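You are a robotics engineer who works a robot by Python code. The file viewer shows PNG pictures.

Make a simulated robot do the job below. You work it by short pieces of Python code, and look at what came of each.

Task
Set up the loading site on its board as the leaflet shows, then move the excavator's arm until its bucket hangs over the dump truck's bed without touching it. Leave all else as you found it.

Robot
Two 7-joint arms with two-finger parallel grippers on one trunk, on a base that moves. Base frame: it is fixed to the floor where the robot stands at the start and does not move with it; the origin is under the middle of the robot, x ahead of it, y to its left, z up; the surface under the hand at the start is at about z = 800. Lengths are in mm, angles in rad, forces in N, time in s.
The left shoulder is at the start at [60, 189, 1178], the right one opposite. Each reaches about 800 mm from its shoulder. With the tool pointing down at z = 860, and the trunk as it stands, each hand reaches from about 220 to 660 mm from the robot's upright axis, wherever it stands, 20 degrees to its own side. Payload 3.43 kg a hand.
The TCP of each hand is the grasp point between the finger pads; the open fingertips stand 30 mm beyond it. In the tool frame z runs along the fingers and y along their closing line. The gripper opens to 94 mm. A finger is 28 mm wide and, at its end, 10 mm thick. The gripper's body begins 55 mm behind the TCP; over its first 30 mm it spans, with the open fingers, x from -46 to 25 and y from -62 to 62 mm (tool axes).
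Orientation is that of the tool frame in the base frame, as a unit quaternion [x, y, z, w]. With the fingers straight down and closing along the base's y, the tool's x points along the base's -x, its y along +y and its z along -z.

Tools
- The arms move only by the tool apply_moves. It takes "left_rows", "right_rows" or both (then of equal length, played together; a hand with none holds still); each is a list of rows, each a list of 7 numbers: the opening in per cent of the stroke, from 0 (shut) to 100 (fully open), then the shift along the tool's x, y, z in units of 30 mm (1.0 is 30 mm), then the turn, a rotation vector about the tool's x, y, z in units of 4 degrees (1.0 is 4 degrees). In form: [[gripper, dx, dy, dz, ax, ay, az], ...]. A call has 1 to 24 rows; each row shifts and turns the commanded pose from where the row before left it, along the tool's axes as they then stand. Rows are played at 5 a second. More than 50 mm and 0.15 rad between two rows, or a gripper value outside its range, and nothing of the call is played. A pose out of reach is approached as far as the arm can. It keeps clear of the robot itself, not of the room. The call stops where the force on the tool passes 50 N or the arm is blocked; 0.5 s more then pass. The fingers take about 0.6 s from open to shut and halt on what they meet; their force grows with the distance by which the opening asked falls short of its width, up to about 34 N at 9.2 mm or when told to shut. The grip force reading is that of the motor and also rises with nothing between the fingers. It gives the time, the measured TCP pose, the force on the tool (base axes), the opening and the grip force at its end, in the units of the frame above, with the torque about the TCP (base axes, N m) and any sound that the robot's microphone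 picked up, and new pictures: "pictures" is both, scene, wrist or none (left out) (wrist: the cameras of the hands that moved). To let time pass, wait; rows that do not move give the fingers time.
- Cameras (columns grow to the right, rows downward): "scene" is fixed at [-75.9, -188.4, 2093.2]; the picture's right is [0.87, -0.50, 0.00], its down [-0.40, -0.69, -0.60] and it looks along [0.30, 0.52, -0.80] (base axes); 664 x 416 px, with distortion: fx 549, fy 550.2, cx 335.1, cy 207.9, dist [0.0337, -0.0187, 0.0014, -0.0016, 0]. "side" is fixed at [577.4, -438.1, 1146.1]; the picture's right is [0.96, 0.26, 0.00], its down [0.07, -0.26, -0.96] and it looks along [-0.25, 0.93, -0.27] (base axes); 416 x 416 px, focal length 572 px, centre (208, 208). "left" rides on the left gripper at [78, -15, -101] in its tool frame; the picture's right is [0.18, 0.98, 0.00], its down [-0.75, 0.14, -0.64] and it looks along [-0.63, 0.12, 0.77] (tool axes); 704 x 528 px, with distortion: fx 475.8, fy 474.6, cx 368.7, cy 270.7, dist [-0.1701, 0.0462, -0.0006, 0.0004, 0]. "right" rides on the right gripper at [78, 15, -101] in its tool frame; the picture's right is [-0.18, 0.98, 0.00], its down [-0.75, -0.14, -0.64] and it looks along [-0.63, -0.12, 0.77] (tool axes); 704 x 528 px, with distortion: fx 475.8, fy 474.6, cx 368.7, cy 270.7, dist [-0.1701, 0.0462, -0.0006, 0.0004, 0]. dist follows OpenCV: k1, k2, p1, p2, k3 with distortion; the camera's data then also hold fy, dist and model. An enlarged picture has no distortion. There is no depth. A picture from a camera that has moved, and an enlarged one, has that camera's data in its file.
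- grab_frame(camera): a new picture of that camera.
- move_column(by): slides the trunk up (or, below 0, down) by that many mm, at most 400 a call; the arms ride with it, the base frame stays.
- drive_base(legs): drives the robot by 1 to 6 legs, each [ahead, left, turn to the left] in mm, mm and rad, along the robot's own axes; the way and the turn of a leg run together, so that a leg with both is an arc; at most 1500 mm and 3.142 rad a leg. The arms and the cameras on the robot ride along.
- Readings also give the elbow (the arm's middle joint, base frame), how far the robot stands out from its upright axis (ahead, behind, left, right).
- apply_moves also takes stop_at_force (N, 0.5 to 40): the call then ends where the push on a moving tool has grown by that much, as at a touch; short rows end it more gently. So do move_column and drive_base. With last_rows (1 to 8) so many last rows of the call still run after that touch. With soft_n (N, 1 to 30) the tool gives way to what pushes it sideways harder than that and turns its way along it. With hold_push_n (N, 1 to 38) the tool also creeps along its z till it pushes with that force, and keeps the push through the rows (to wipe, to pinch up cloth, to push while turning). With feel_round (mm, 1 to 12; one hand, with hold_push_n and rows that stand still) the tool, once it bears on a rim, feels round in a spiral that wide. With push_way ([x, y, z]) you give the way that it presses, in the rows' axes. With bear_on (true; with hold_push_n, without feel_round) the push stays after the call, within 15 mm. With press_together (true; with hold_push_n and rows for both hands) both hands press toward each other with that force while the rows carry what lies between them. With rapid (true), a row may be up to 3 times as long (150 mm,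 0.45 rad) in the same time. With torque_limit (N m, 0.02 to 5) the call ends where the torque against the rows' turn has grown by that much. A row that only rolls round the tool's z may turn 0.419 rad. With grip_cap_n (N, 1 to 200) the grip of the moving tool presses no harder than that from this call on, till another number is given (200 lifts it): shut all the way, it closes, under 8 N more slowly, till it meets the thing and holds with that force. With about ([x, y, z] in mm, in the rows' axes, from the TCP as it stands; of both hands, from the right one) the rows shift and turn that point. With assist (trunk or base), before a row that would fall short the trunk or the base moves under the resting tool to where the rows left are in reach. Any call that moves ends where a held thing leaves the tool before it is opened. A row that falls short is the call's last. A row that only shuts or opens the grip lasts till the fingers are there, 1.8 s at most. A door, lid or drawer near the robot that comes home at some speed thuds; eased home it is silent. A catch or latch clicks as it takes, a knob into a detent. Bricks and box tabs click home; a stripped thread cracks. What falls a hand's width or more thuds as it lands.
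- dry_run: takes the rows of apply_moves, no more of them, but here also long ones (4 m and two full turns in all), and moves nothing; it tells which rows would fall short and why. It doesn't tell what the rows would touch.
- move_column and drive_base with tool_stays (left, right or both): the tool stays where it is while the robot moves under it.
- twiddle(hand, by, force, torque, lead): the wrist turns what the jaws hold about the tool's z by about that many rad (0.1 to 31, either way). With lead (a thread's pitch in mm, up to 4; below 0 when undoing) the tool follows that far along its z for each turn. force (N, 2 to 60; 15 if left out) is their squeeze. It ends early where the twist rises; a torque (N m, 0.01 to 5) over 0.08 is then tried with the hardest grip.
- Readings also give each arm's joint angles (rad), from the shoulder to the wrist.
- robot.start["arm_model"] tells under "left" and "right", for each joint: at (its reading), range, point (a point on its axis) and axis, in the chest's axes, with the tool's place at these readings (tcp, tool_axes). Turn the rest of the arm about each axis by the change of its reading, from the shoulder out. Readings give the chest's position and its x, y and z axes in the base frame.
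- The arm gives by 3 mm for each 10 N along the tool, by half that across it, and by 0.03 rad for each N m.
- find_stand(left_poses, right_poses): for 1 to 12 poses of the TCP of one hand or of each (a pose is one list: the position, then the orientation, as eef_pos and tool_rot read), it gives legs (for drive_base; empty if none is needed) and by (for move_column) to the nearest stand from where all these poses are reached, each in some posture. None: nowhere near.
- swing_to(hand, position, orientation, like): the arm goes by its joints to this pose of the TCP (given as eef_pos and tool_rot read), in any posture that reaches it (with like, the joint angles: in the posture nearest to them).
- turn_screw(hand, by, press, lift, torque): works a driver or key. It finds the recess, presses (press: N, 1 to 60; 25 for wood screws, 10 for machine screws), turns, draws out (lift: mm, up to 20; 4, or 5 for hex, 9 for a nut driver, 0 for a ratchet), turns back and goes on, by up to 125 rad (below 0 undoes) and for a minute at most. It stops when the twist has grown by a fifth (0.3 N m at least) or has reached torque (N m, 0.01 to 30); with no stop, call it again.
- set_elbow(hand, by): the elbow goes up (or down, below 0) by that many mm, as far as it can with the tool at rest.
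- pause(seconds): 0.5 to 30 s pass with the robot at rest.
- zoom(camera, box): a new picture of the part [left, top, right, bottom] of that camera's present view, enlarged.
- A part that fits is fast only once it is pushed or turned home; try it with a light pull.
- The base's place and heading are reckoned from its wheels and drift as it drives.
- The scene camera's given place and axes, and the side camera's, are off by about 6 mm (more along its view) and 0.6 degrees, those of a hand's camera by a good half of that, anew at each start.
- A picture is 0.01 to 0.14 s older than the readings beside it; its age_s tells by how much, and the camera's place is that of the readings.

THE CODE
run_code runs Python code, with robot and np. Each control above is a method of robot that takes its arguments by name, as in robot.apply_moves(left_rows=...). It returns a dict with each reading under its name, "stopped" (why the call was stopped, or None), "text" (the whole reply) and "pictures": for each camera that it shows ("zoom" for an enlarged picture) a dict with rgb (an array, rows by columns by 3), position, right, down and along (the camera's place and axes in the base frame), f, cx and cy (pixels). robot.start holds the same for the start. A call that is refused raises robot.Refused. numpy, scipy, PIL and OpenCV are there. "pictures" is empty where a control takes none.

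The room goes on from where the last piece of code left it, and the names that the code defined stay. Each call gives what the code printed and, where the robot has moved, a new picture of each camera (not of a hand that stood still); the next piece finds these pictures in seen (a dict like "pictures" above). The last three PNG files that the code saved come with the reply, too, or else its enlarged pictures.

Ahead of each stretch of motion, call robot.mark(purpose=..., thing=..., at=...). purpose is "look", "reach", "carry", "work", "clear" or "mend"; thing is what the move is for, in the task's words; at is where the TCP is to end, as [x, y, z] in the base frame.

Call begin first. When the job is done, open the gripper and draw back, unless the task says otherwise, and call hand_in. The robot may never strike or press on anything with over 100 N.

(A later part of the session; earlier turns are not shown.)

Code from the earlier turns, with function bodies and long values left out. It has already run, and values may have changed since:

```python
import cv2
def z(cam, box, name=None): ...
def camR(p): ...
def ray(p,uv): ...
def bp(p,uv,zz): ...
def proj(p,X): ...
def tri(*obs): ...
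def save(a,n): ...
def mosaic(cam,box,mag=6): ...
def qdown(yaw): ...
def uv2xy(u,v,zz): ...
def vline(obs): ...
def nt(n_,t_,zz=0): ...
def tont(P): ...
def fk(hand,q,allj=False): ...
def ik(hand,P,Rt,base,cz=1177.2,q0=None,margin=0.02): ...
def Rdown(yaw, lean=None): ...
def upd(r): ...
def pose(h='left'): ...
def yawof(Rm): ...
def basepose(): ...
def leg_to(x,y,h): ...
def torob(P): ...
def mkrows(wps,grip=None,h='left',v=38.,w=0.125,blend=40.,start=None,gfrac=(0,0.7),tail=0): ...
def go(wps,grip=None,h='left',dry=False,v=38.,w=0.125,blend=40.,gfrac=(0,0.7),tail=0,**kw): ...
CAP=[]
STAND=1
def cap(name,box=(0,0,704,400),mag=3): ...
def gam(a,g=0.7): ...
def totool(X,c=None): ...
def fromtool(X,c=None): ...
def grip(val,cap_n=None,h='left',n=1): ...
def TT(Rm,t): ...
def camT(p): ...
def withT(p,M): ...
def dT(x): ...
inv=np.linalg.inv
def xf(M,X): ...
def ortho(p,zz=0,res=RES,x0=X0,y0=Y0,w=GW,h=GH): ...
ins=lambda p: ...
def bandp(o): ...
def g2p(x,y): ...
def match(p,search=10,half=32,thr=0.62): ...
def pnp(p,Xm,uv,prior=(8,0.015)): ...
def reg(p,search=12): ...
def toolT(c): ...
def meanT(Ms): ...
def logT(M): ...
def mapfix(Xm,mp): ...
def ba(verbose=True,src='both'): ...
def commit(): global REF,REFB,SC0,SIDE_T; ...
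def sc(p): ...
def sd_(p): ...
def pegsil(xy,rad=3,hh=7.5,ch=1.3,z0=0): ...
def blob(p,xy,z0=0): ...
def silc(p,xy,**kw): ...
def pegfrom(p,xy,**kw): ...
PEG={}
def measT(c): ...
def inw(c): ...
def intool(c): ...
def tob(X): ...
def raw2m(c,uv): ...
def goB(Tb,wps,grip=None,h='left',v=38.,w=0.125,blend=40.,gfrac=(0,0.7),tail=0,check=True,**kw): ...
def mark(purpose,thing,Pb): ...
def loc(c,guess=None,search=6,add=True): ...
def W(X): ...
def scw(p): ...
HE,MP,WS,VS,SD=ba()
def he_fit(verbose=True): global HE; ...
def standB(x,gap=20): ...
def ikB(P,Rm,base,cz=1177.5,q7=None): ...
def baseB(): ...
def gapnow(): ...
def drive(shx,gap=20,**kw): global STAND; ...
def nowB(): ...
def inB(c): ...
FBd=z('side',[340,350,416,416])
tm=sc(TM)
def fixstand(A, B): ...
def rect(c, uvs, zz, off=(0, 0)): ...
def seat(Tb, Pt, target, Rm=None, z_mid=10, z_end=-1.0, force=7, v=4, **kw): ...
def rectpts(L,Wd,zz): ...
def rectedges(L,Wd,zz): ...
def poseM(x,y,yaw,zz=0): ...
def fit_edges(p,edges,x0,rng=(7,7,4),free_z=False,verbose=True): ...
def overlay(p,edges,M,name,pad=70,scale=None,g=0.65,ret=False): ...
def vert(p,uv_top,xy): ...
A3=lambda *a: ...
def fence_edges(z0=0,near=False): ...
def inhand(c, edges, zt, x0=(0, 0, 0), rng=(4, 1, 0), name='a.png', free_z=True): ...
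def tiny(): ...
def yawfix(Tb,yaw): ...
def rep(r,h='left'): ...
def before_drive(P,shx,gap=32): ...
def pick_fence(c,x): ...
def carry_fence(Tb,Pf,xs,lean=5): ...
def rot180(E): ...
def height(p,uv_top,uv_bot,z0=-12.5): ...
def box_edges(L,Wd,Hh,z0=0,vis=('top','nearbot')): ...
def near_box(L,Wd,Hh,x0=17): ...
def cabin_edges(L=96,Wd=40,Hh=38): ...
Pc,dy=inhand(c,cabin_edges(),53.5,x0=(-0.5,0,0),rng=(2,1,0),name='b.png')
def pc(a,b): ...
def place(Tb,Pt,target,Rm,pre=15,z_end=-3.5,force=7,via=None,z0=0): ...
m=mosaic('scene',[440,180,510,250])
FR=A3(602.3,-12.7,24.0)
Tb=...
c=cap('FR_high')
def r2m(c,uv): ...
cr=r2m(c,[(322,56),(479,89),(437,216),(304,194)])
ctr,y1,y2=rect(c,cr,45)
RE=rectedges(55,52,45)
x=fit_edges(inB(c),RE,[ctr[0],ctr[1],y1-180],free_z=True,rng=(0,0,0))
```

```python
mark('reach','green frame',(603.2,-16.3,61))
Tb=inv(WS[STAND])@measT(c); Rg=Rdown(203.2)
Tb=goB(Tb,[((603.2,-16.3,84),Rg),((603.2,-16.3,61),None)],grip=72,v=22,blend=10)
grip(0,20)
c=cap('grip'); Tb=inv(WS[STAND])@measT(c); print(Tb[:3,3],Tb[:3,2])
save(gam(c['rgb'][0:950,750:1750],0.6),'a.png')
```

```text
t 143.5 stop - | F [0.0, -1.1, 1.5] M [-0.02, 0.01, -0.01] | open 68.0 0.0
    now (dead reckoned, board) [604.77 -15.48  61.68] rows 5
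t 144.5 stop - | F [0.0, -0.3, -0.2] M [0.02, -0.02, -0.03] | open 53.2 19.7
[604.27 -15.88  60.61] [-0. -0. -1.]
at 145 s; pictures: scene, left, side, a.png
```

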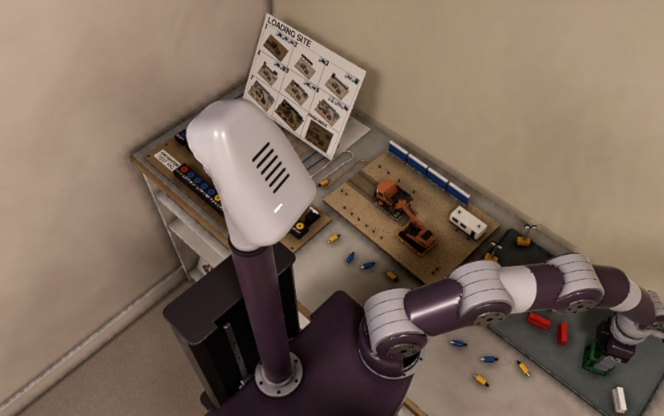

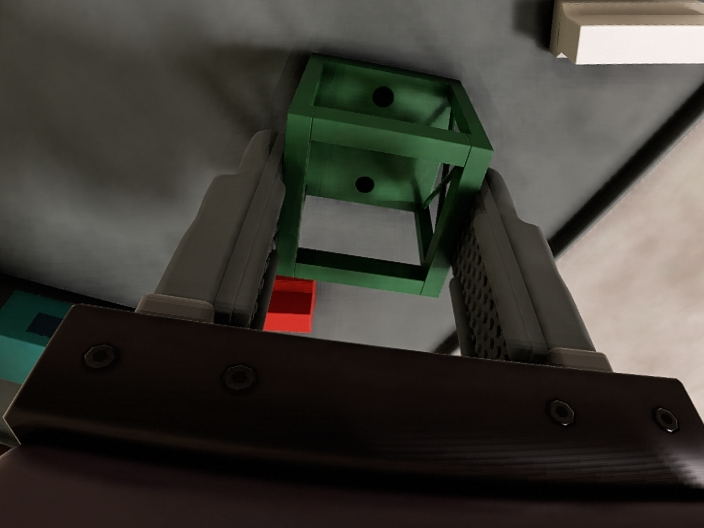

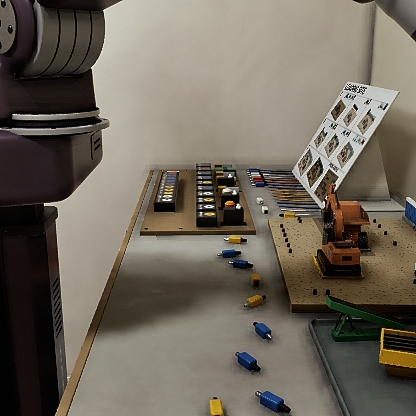

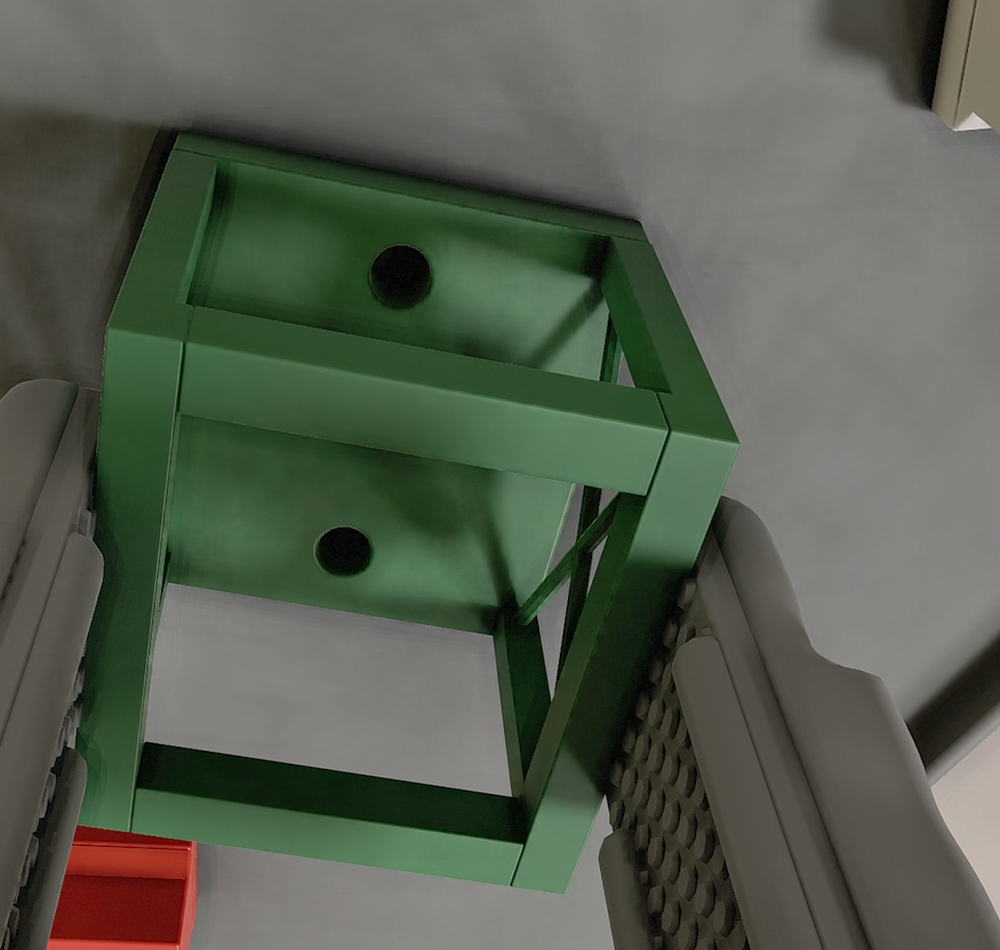

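```python
o_=np.array([750,0]); it=intool(c)
for zz in [64,66,68]:
    Hs=bp(it,np.array([(400,277),(344,551)])+o_,zz); print(zz,Hs.mean(0),np.linalg.norm(Hs[0]-Hs[1]),Hs[0]-Hs[1],'dia',np.linalg.norm(np.diff(bp(it,np.array([(370,272),(432,283)])+o_,zz),axis=0)))
for zz in [15,17]:
    X=bp(it,np.array([(106,329),(741,444),(566,893)])+o_,zz); print(zz,X.round(1).tolist(),(X[0]+X[2])/2)
print(bp(it,np.array([(178,132),(640,221)])+o_,73))
```

```text
64 [ 0.07 -0.34 64.  ] 35.68106055297266 [35.68  0.04  0.  ] dia 7.140505168017576
66 [-0.83 -0.17 66.  ] 36.11982396425003 [36.12  0.04  0.  ] dia 7.228310641207247
68 [-1.74  0.   68.  ] 36.55858737552741 [36.56  0.04  0.  ] dia 7.3161161143969204
15 [[26.2, -27.1, 15.0], [26.2, 26.9, 15.0], [-27.2, 26.6, 15.0]] [-0.51 -0.24 15.  ]
17 [[25.3, -27.3, 17.0], [25.4, 27.6, 17.0], [-29.0, 27.3, 17.0]] [-1.81  0.01 17.  ]
[[ 26.06 -27.28  73.  ]
 [ 26.32  26.57  73.  ]]
at 145 s; pictures: none, as the robot has not moved
```

```python
Pfr=A3(-0.6,-0.25,73)
mark('carry','green frame',(-159.6,62.2,73))
Pn=before_drive((-112,58,155),0,38); print(Pn)
Tb=goB(Tb,[(Tb[:3,3]+[0,0,60],Tb[:3,:3]),((420,60,160),Rdown(192)),((270,82,162),Rdown(184)),(Pn,Rdown(180))],v=40,blend=35)
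r=drive(0,gap=38)
c=cap('high'); Tb=loc(c,search=16); he_fit(False); print(gapnow())
X=bp(intool(c),np.array([(106,329),(741,444),(566,893)])+o_,15)
RE=rectedges(53.6,54,58); P2,_=inhand(c,RE,73,x0=(-0.6,0.25,0),rng=(0,0,0),free_z=False)
Tb=place(Tb,Pfr,pc('fra','frb'),Rdown(180.05),via=[((-157,61,125),Rdown(180))])
m=mosaic('scene',[360,130,430,200]); save(cv2.resize(gam(m['rgb'],0.6),None,fx=1.4,fy=1.4,interpolation=cv2.INTER_CUBIC),'c.png')
```

```text
[185.48  71.87 155.  ]
t 148.6 stop - | F [-0.4, 0.3, -1.5] M [-0.01, 0.01, 0.02] | open 53.2 19.3
    now (dead reckoned, board) [183.6   68.32 152.81] rows 15
leg [-292.07   -3.65    0.01] stop None t 150.7 base [ -45.49 -645.88    0.05] gap,head [39.17  0.57] out [406.0, 251.0, 749.0, 278.0] chest z 1176.3
['stops so far: 2']
loc high 84 0.27 tool [-108.03   54.94  153.57] yaw -179.35 z-ax [0.007, 0.001, -1.0] | guess off [ 0.91 -0.53  0.02]
(np.float64(39.76430715080767), np.float64(0.5146025610284459))
in hand [-0.66 -0.29 73.  ] yaw -0.19
t 152.3 stop - | F [0.6, 0.2, -0.4] M [0.0, 0.02, 0.01] | open 53.2 19.4
    now (dead reckoned, board) [-162.89   62.7    87.1 ] rows 6
loc over 60 0.3 tool [-161.59   61.79   87.69] yaw -179.82 z-ax [0.006, 0.003, -1.0] | guess off [ 1.04 -0.73  0.24]
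seat over [-161.78   62.24   14.68]
t 154.4 stop stopped in row 7 (left hand): the force on the tool changed by as much as was asked; the c | F [-0.6, 1.4, 1.2] M [0.12, 0.0, -0.01] | open 53.2 20.4
    now (dead reckoned, board) [-158.92   63.6    74.39] rows 7
loc down 52 0.38 tool [-158.66   62.86   73.12] yaw -179.83 z-ax [-0.003, -0.003, -1.0] | guess off [ 1.06 -0.8  -0.17]
seat [-159.5    62.9     0.12]
at 154 s; pictures: scene, right, left, side, a.png, c.png
```

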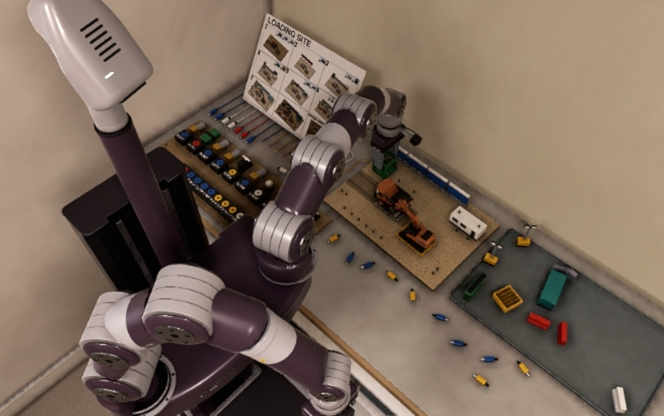

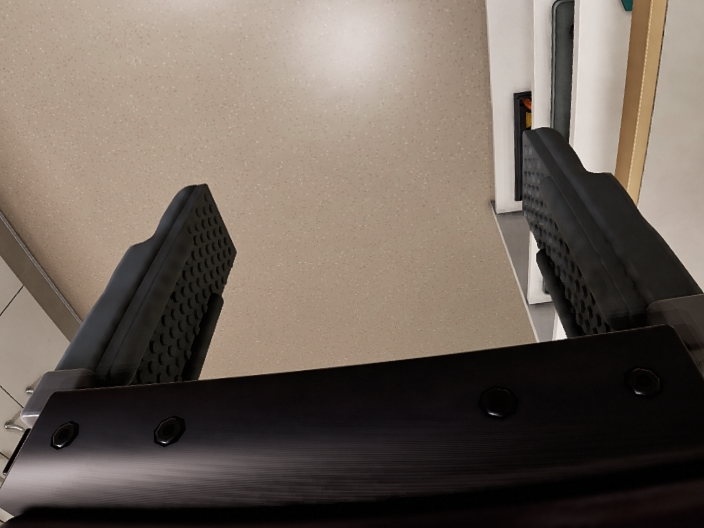

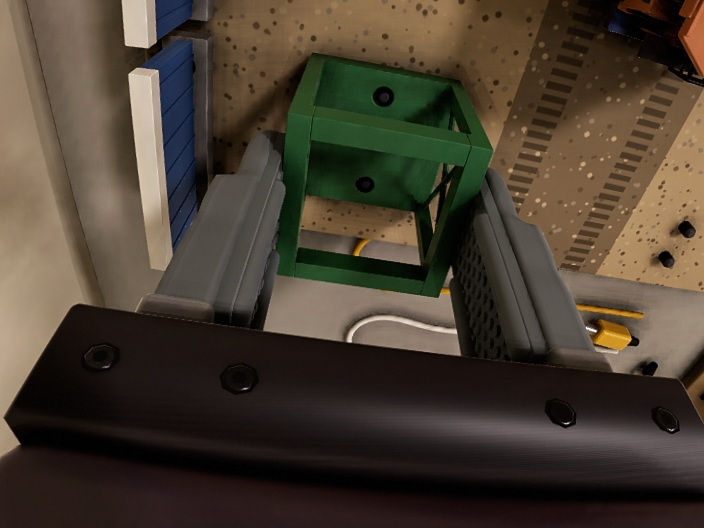

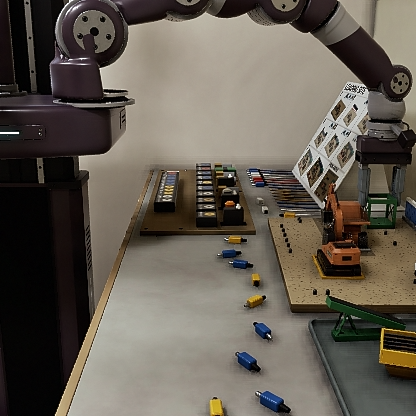

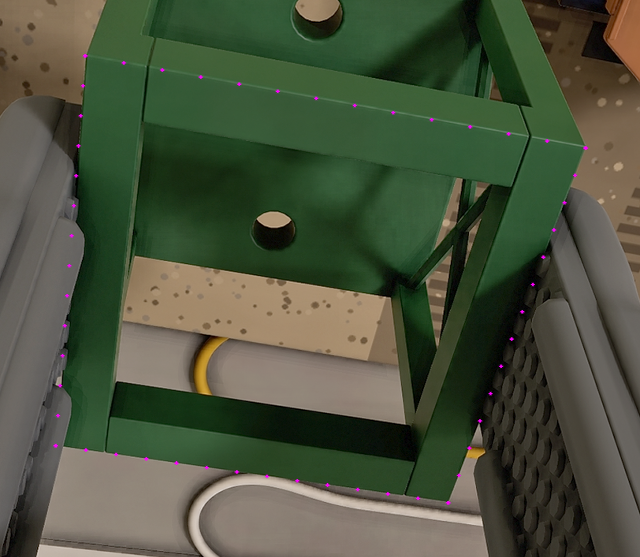

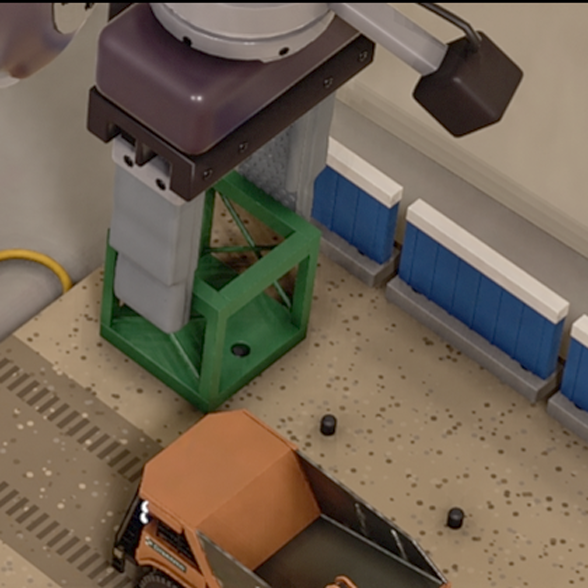

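```python
b=sd_(FBd); print('box bottom z',vert(b,np.array((432,250))/2,(382,-76)),'top',vert(b,np.array((447,108))/2,(382,-76)))
mark('clear','green frame',(-150,55,135))
r=grip(72)
HP=A3(363.1,-43,-15)
mark('reach','hopper',(HP[0],HP[1],43))
Tb=goB(Tb,[(Tb[:3,3]+[2,-3,58],Tb[:3,:3]),((60,20,140),Rdown(175)),((290,-35,125),Rdown(168)),((HP[0],HP[1],90),Rdown(165))],v=40,blend=35)
c=cap('HP_high')
HE_=rectedges(53,53,26)
x=fit_edges(inB(c),HE_,HP,free_z=False,rng=(3,3,2)); overlay(inB(c),HE_,poseM(*x),'a.png',pad=70)
```

```text
box bottom z 11.350656449936878 top 26.820020487501722
t 154.7 stop - | F [0.1, -0.2, -0.5] M [-0.01, 0.03, -0.04] | open 68.0 0.0
t 159.2 stop - | F [-0.4, -0.3, 0.0] M [-0.01, -0.02, -0.02] | open 68.0 0.0
    now (dead reckoned, board) [363.75 -45.19  89.7 ] rows 17
fit [361.41 -43.08 -16.02] score 1.08 moved [-1.69 -0.08 -1.02]
at 159 s; pictures: scene, left, side, a.png
```

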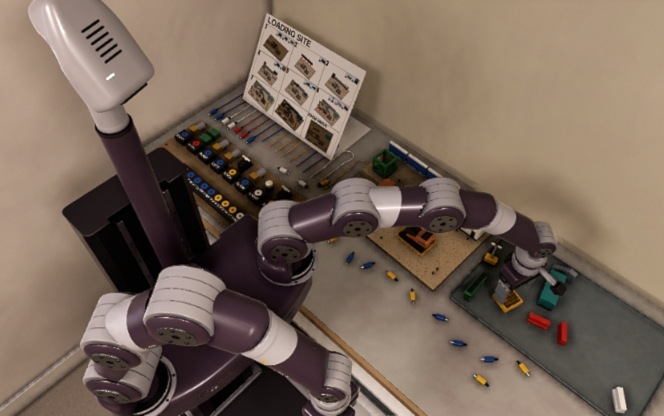

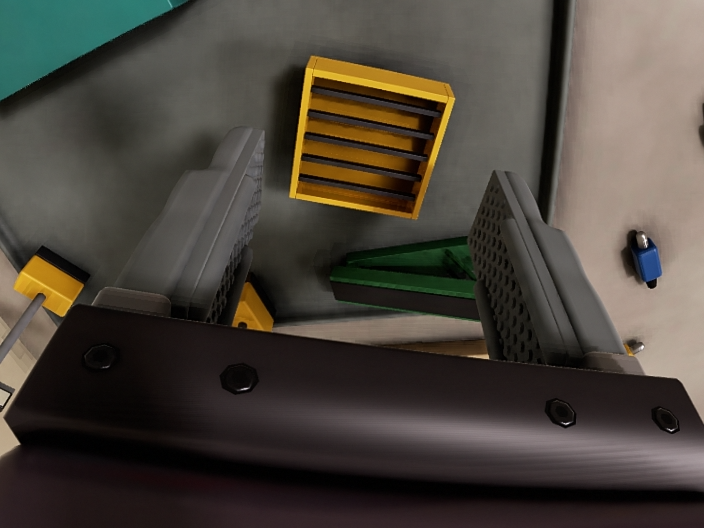

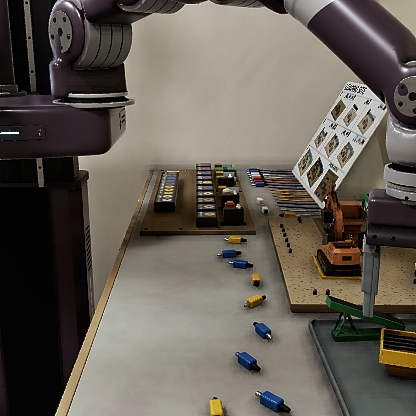

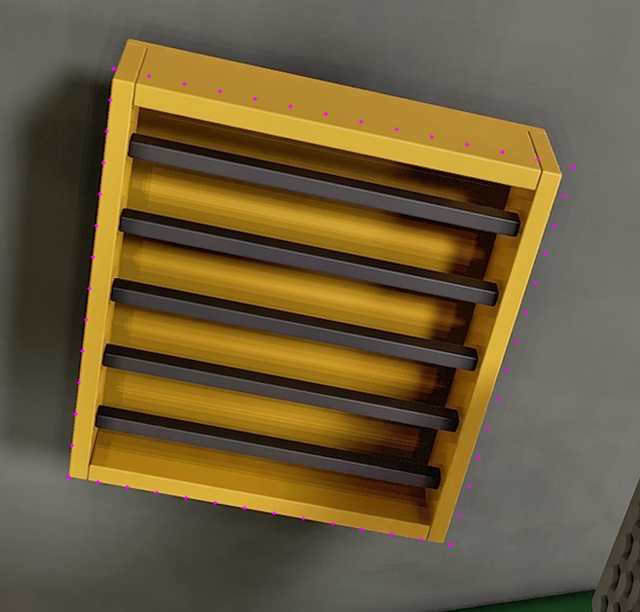

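```python
ctr,y1,y2=rect(c,r2m(c,[(306,69),(455,98),(418,220),(289,197)]),26.3)
Tb=inv(WS[STAND])@measT(c); Rg=Rdown((y1+y2)/2)
Tb=goB(Tb,[((ctr[0],ctr[1],68),Rg),((ctr[0],ctr[1],43.5),None)],grip=70,v=22,blend=10)
grip(0,20)
c=cap('grip'); Tb=inv(WS[STAND])@measT(c); print(Tb[:3,3],Tb[:3,2])
save(gam(c['rgb'][200:950,750:1650],0.6),'a.png')
```

```text
centre [361.08 -42.63  26.3 ] len 51.6 wid 52.14 yaw 164.23 164.15
t 160.6 stop - | F [-0.3, -0.5, -0.3] M [-0.06, -0.03, -0.02] | open 66.2 0.1
    now (dead reckoned, board) [359.89 -42.47  43.09] rows 5
t 161.7 stop - | F [-0.7, 0.4, 2.0] M [0.04, 0.04, 0.03] | open 51.3 19.8
[360.33 -42.83  42.72] [-0.01  0.   -1.  ]
at 162 s; pictures: scene, left, side, a.png
```

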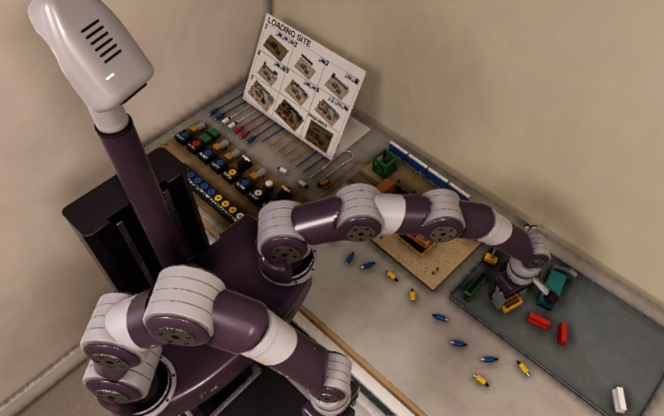

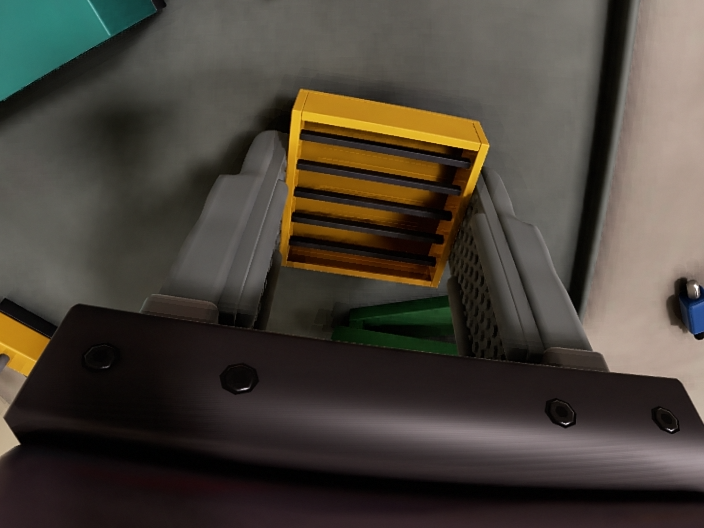

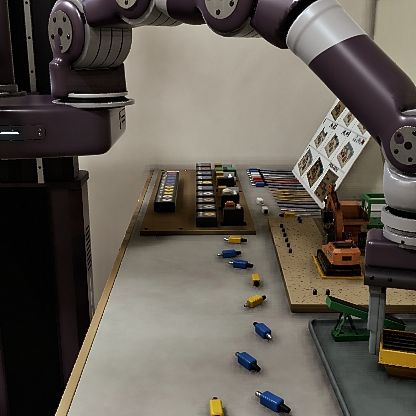

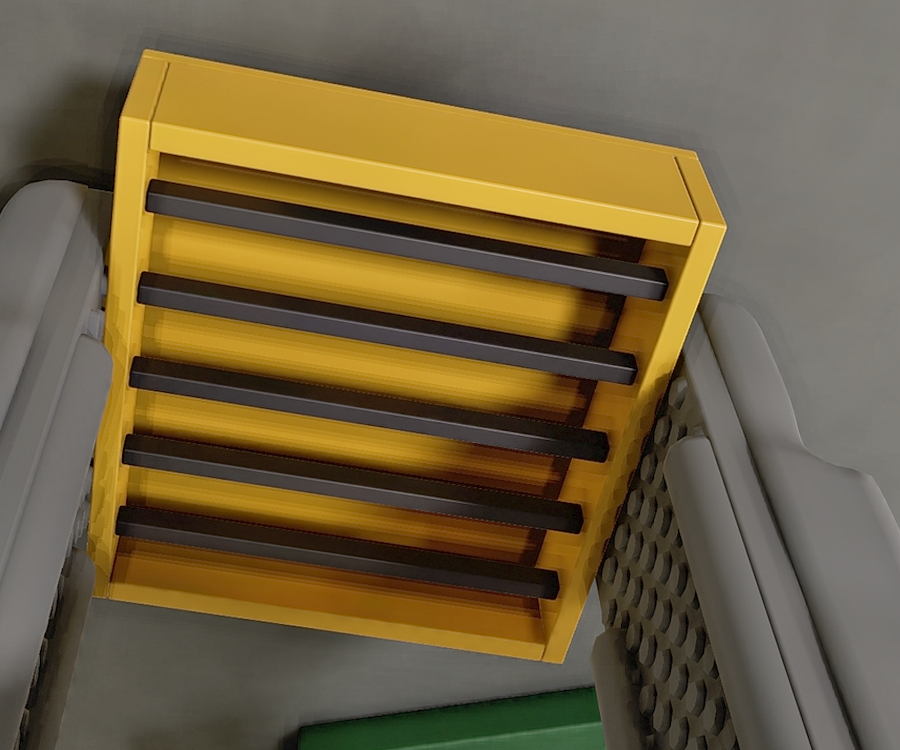

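```python
o_=np.array([750,200]); it=intool(c)
for zz in [16,17,18]:
    X=bp(it,np.array([(120,117),(727,228),(562,663),(92,596)])+o_,zz); print(zz,X.mean(0),np.linalg.norm(X[1]-X[0]),np.linalg.norm(X[2]-X[1]))
X=bp(it,np.array([(120,117),(727,228),(562,663),(92,596)])+o_,17); Ph=X.mean(0)+[0,0,15.3]; print(Ph)
mark('carry','hopper',(-159.6,62.2,90))
t=A3(-159.5,62.4,58)-Rdown(180)@Ph
Tb=goB(Tb,[(Tb[:3,3]+[0,0,70],Tb[:3,:3]),((200,-18,130),Rdown(170)),((-20,42,132),Rdown(177)),(t+[0,0,31],Rdown(180))],v=40,blend=35)
c=cap('over'); Tb=loc(c); print(xf(Tb,Ph))
p=z('side',[340,150,416,236]); save(cv2.resize(gam(p['rgb'],0.6),None,fx=1.6,fy=1.6,interpolation=cv2.INTER_CUBIC),'b.png')
```

```text
16 [ 1.49 -0.1  16.  ] 51.70827532856243 50.848878708022916
17 [ 0.87  0.02 17.  ] 52.15918118345632 51.292290463269985
18 [ 0.24  0.14 18.  ] 52.610087038350194 51.73570221851706
[ 0.87  0.02 32.3 ]
t 166.1 stop - | F [0.3, 0.8, 0.0] M [0.0, -0.03, -0.04] | open 51.3 19.2
    now (dead reckoned, board) [-161.19   62.89  118.13] rows 17
loc over 69 0.25 tool [-159.66   64.16  119.65] yaw 179.72 z-ax [0.001, -0.006, -1.0] | guess off [0.82 0.22 0.19]
[-158.76   63.93   87.35]
at 166 s; pictures: scene, left, side, b.png
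```

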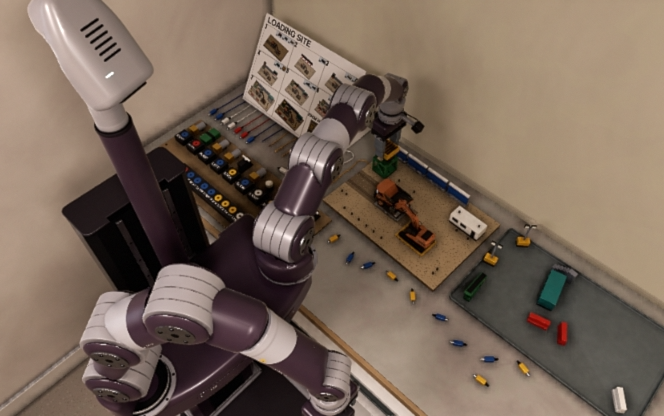

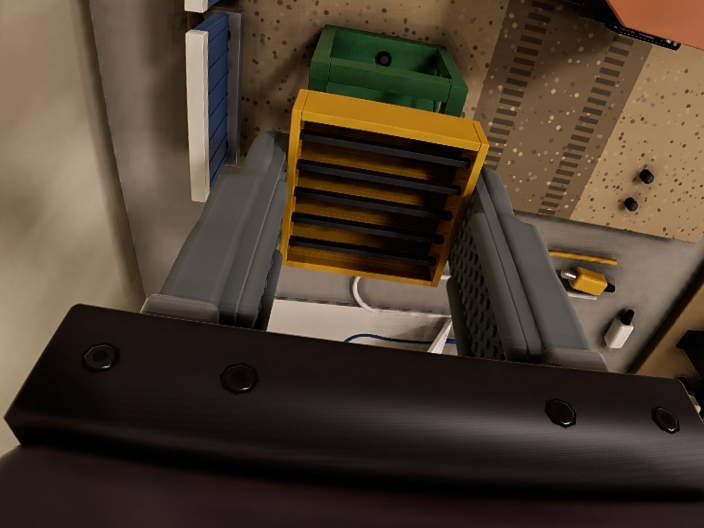

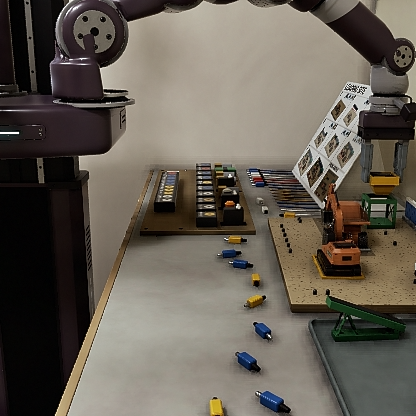

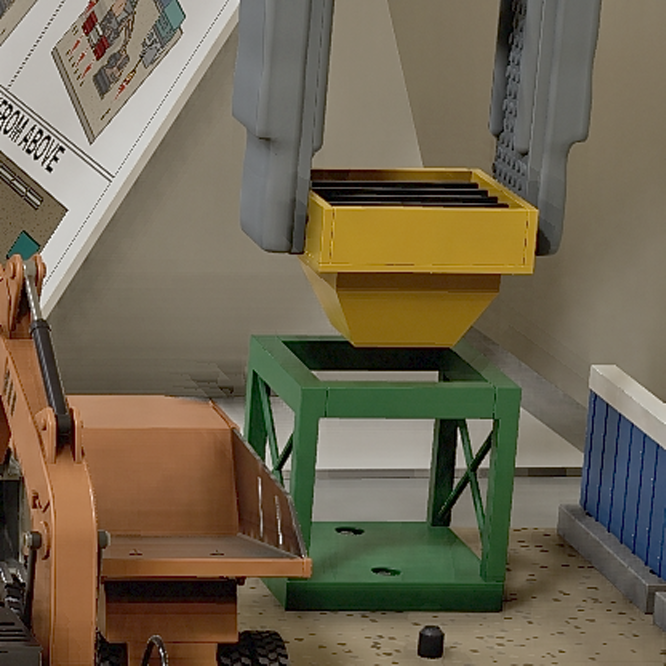

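```python
Tb=goB(Tb,[(t+[0,0.2,16],Rdown(180.05)),(t+[0,0.2,-3.5],None)],v=4.5,blend=2,stop_at_force=7,check=False)
c=cap('down'); T3=loc(c); Tb=Tb if T3 is None else T3; print(xf(Tb,Ph))
p=z('side',[340,150,416,236]); save(cv2.resize(gam(p['rgb'],0.6),None,fx=1.3,fy=1.3,interpolation=cv2.INTER_CUBIC),'b.png')
X=bp(tm,[(596,490),(688,532),(756,364),(667,323)],25.5); print('teal',X.mean(0),np.linalg.norm(X[1]-X[0]),np.linalg.norm(X[2]-X[1]),np.degrees(np.arctan2(*(X[2]-X[1]+X[3]-X[0])[1::-1])))
cc=[k for k in CAP if k['name']=='FR_high'][0]; save(gam(cc['rgb'][500:1050,0:500],0.55),'a.png')
cc=[k for k in CAP if k['name']=='WC_high'][0]; save(gam(cc['rgb'][0:420,1450:2112],0.6),'c.png')
```

```text
t 168.9 stop stopped in row 10 (left hand): the force on the tool changed by as much as was asked; the  | F [0.3, 1.5, 1.0] M [0.1, 0.05, -0.01] | open 51.3 19.9
    now (dead reckoned, board) [-160.54   63.75   91.95] rows 10
loc down 56 0.35 tool [-159.87   63.17   91.01] yaw -179.82 z-ax [-0.002, 0.001, -1.0] | guess off [ 1.22 -0.38 -0.32]
[-159.08   63.18   58.71]
teal [426.11  66.54  25.5 ] 39.52567375361617 94.61714654125194 104.55882287688459
at 169 s; pictures: scene, left, side, b.png, a.png, c.png
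```

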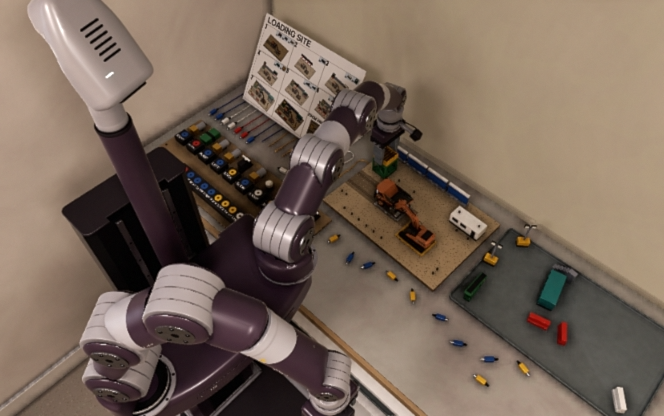

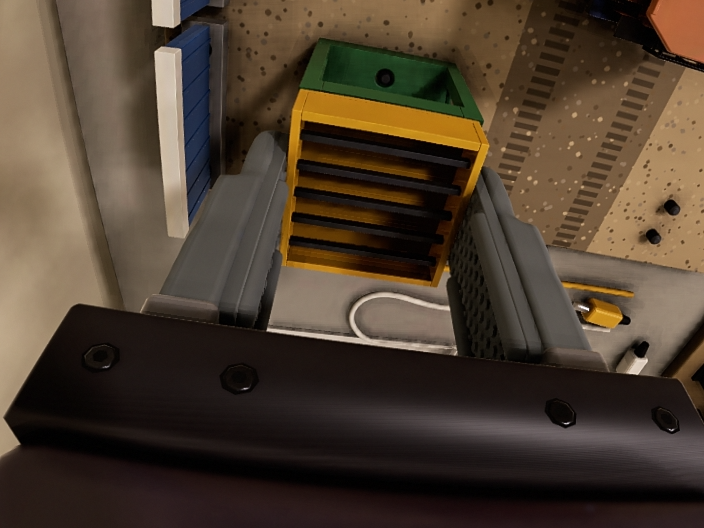

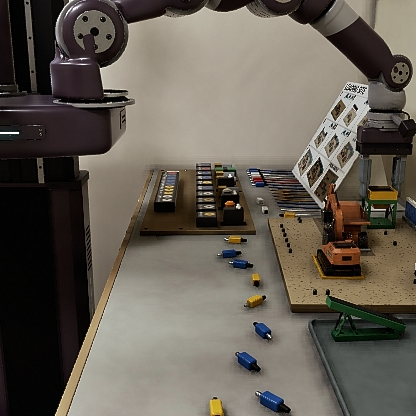

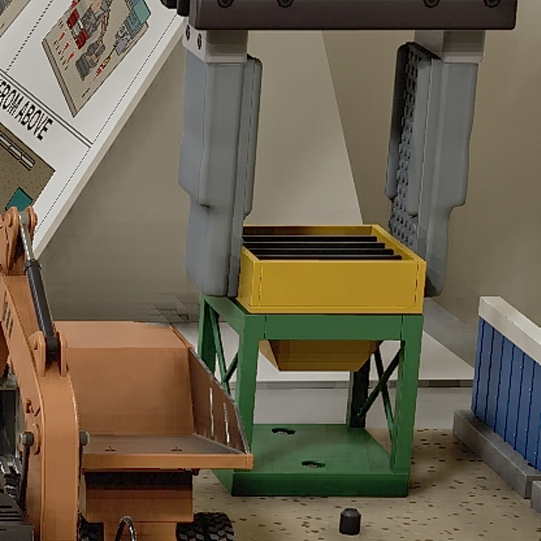

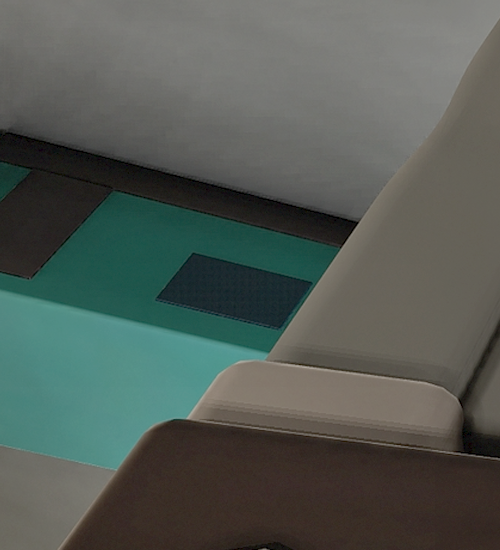

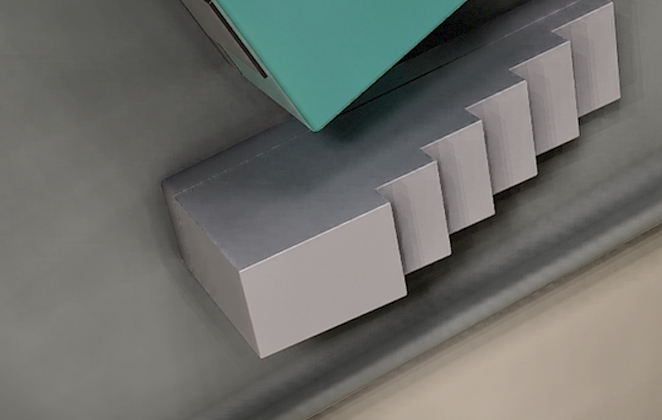

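```python
mark('clear','hopper',(-150,52,135))
r=grip(70)
TC=A3(426.1,66.5,104.56)
mark('reach','teal cabin',(TC[0],TC[1],41))
Pn=before_drive((TC[0],TC[1]-10,125),305,38); print(Pn)
Tb=goB(Tb,[(Tb[:3,3]+[4,-5,40],Tb[:3,:3]),(Pn,Rdown(TC[2]))],grip=62,gfrac=(0.4,1),v=38,w=0.14,blend=22)
r=drive(305,gap=38)
c=cap('TC_high'); print(nowB()[:3,3])
x=fit_edges(inB(c),rectedges(96,40,25.5),TC,free_z=True,rng=(9,9,2)); overlay(inB(c),rectedges(96,40,25.5),poseM(*x),'a.png',pad=150)
```

```text
t 169.6 stop - | F [1.0, -0.5, 0.0] M [-0.04, -0.01, 0.0] | open 65.5 0.1
[121.87  45.13 125.  ]
t 173.5 stop - | F [-0.5, 0.7, -0.2] M [0.01, 0.0, -0.01] | open 58.1 0.0
    now (dead reckoned, board) [120.37  44.68 124.34] rows 13
leg [298.42   0.45  -0.01] stop None t 175.9 base [ 248.3  -631.96    0.04] gap,head [36.27 -0.06] out [406.0, 258.0, 729.0, 278.0] chest z 1177.5
['stops so far: 2']
[424.32  55.96 125.22]
fit [424.93  68.73 104.88  -0.26] score 1.45 moved [-1.17  2.23  0.32]
at 176 s; pictures: scene, right, left, side, a.png
```

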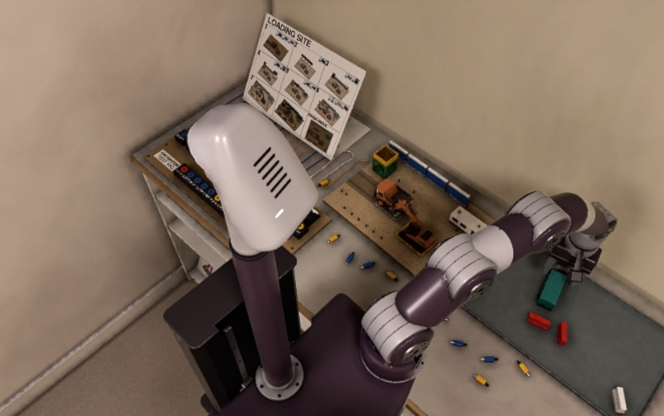

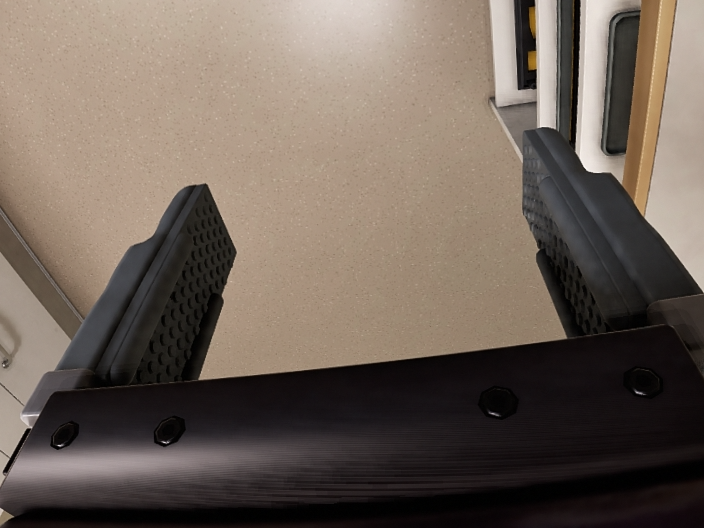

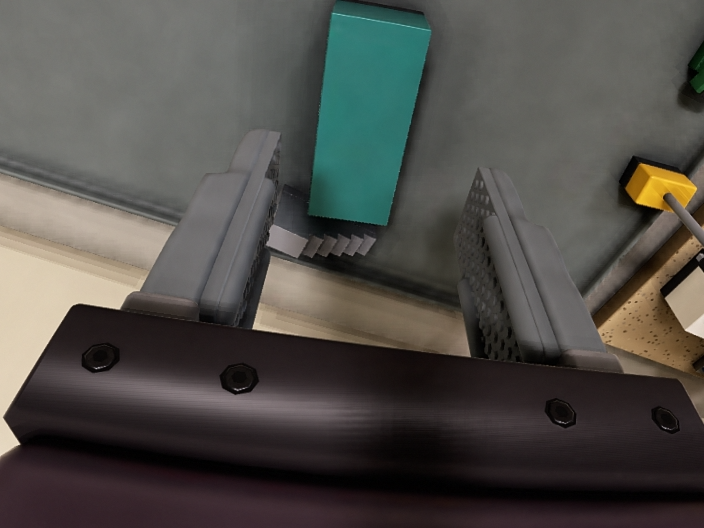

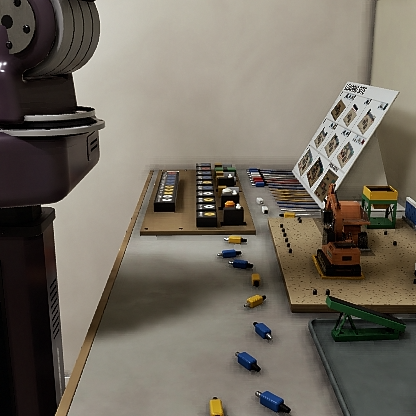

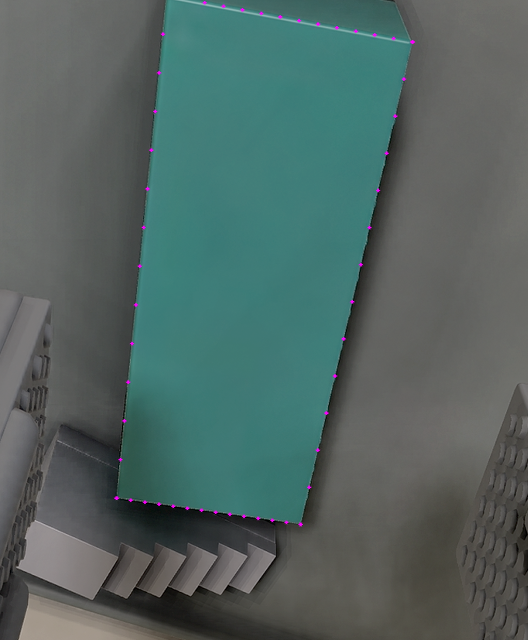

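```python
Tb=inv(WS[STAND])@measT(c); Rg=Rdown(x[2])
Tb=goB(Tb,[((x[0],x[1],72),Rg),((x[0],x[1],41),None)],grip=58,v=26,blend=14)
grip(0,20)
c=cap('grip'); Tb=inv(WS[STAND])@measT(c); print(Tb[:3,3],Tb[:3,2])
Pc,dy=inhand(c,cabin_edges(),Tb[2,3]+12.5,x0=(0,0,0),rng=(2,1,0),name='b.png')
```

```text
t 177.6 stop - | F [-0.4, 0.1, -0.2] M [0.01, -0.02, 0.03] | open 55.0 0.1
    now (dead reckoned, board) [425.34  68.03  39.69] rows 6
t 178.5 stop - | F [0.0, -0.8, 0.0] M [-0.03, -0.02, 0.0] | open 39.2 19.1
[424.15  68.09  40.21] [-0. -0. -1.]
in hand [ 0.32 -0.19 52.48] yaw 0.1
at 179 s; pictures: scene, left, side, b.png
```

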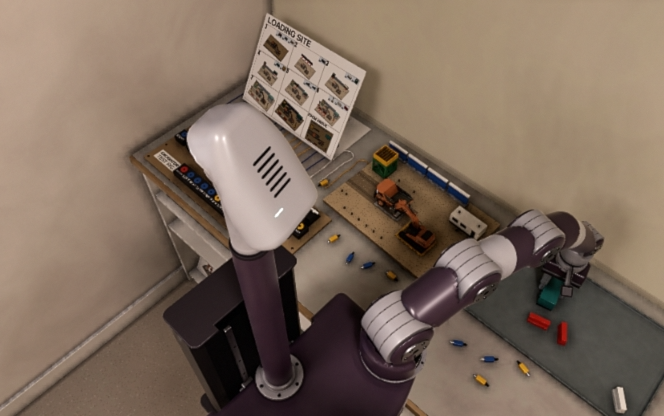

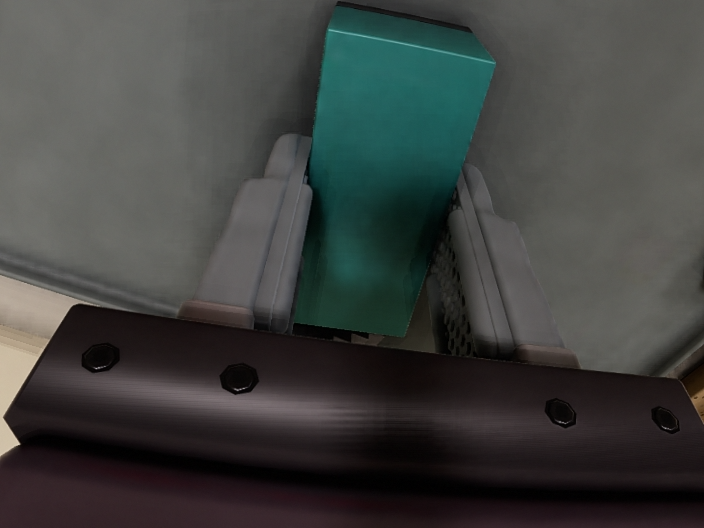

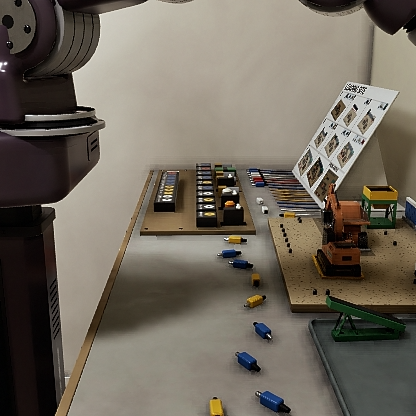

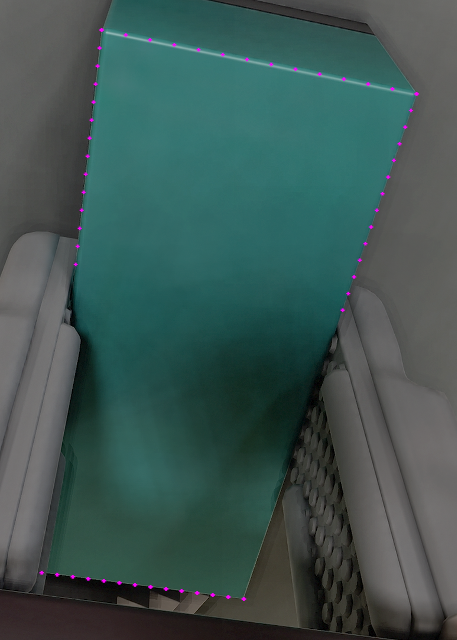

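```python
mark('carry','teal cabin',(148.4,72.5,91))
t=A3(148.4,72.5,38)-Rdown(0.1)@Pc
Tb=goB(Tb,[(Tb[:3,3]+[0,-3,62],Tb[:3,:3]),((375,72,142),Rdown(40)),((260,80,144),Rdown(5)),((165,72,130),Rdown(0)),(t+[0,0,19],Rdown(0.1))],v=38,w=0.14,blend=25)
c=cap('over'); Tb=loc(c,search=10); he_fit(False); print('seat',xf(Tb,Pc))
P2,dy=inhand(c,cabin_edges(),Pc[2],x0=(Pc[0],-Pc[1],0),rng=(0,0,0),name=None)
m=mosaic('scene',[435,170,515,250]); save(cv2.resize(gam(m['rgb'],0.6),None,fx=1.3,fy=1.3,interpolation=cv2.INTER_CUBIC),'c.png')
```

```text
t 183.7 stop - | F [0.8, -0.1, -0.5] M [-0.01, -0.02, -0.03] | open 39.1 19.5
    now (dead reckoned, board) [149.1   73.28 111.19] rows 20
loc over 82 0.26 tool [150.81  71.6  110.16] yaw 0.13 z-ax [0.001, 0.001, -1.0] | guess off [ 0.97 -1.23 -0.44]
seat [150.56  71.46  57.67]
in hand [ 0.42 -0.2  52.51] yaw 0.09
at 184 s; pictures: scene, left, side, c.png
```

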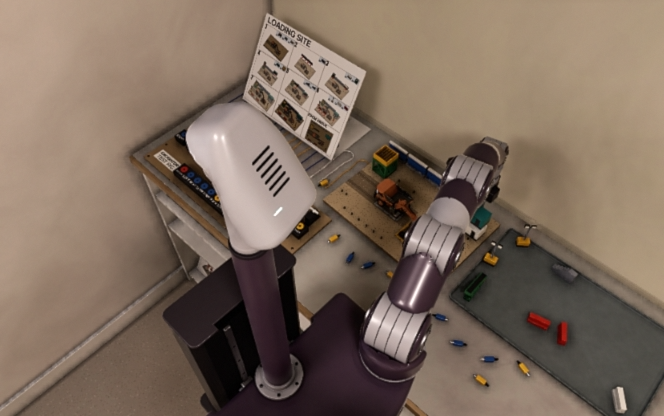

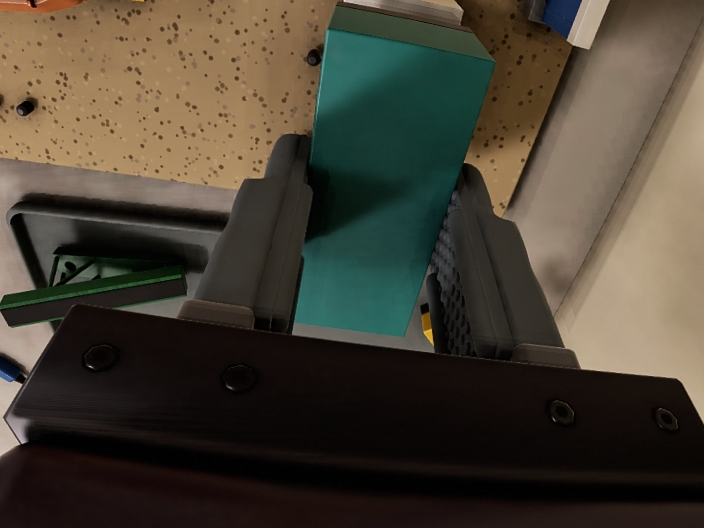

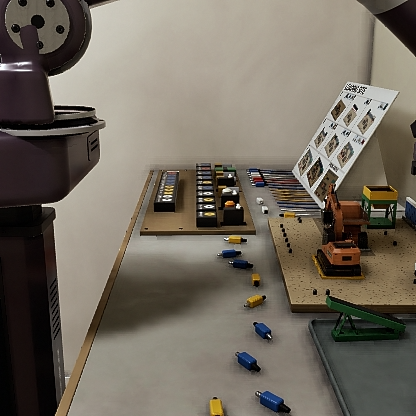

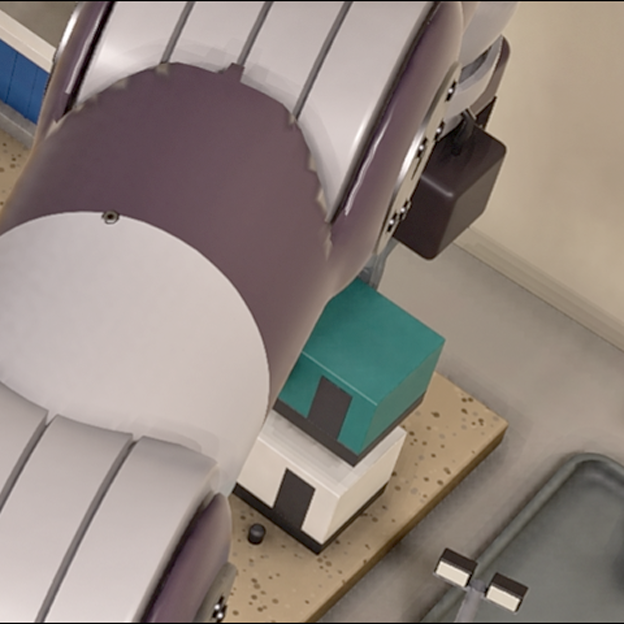

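```python
Tb=goB(Tb,[(t+[0,0,11],Rdown(0.05)),(t+[0,0,-3.5],None)],v=4,blend=1,stop_at_force=7,check=False)
c=cap('down'); T3=loc(c); Tb=Tb if T3 is None else T3; print(xf(Tb,Pc))
m=mosaic('scene',[435,170,515,250]); save(cv2.resize(gam(m['rgb'],0.6),None,fx=1.1,fy=1.1,interpolation=cv2.INTER_CUBIC),'c.png')
STm=mosaic('scene',[545,255,590,290]); save(cv2.resize(gam(STm['rgb'],0.6),None,fx=3,fy=3,interpolation=cv2.INTER_CUBIC),'a.png')
cw=[k for k in CAP if k['name']=='WC_high'][0]; o_=np.array([1450,0])
nose=[(391,203),(437,159),(481,120),(527,80),(570,40),(613,0)]
X=bp(inB(cw),np.array([(240,270),(262,358),(407,293),(391,203)])+o_,26.5); print(X, np.linalg.norm(X[0]-X[1]),np.linalg.norm(X[0]-X[3]))
print(bp(inB(cw),np.array([(162,183)])+o_,-12.5))
```

```text
t 186.1 stop stopped in row 8 (left hand): the force on the tool changed by as much as was asked; the c | F [-1.0, 1.0, 0.0] M [0.02, -0.03, 0.01] | open 39.1 19.8
    now (dead reckoned, board) [148.89  71.77  88.06] rows 8
loc down 83 0.3 tool [148.54  73.35  89.91] yaw 0.16 z-ax [0.0, 0.001, -1.0] | guess off [-0.04  0.91  0.53]
[148.22  73.2   37.43]
[[443.49 128.27  26.5 ]
 [444.82 142.29  26.5 ]
 [424.87 143.91  26.5 ]
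 [423.59 130.39  26.5 ]] 14.088157825411455 20.014387187295114
[443.76 127.87 -12.5 ]
at 186 s; pictures: scene, left, side, c.png, a.png
```

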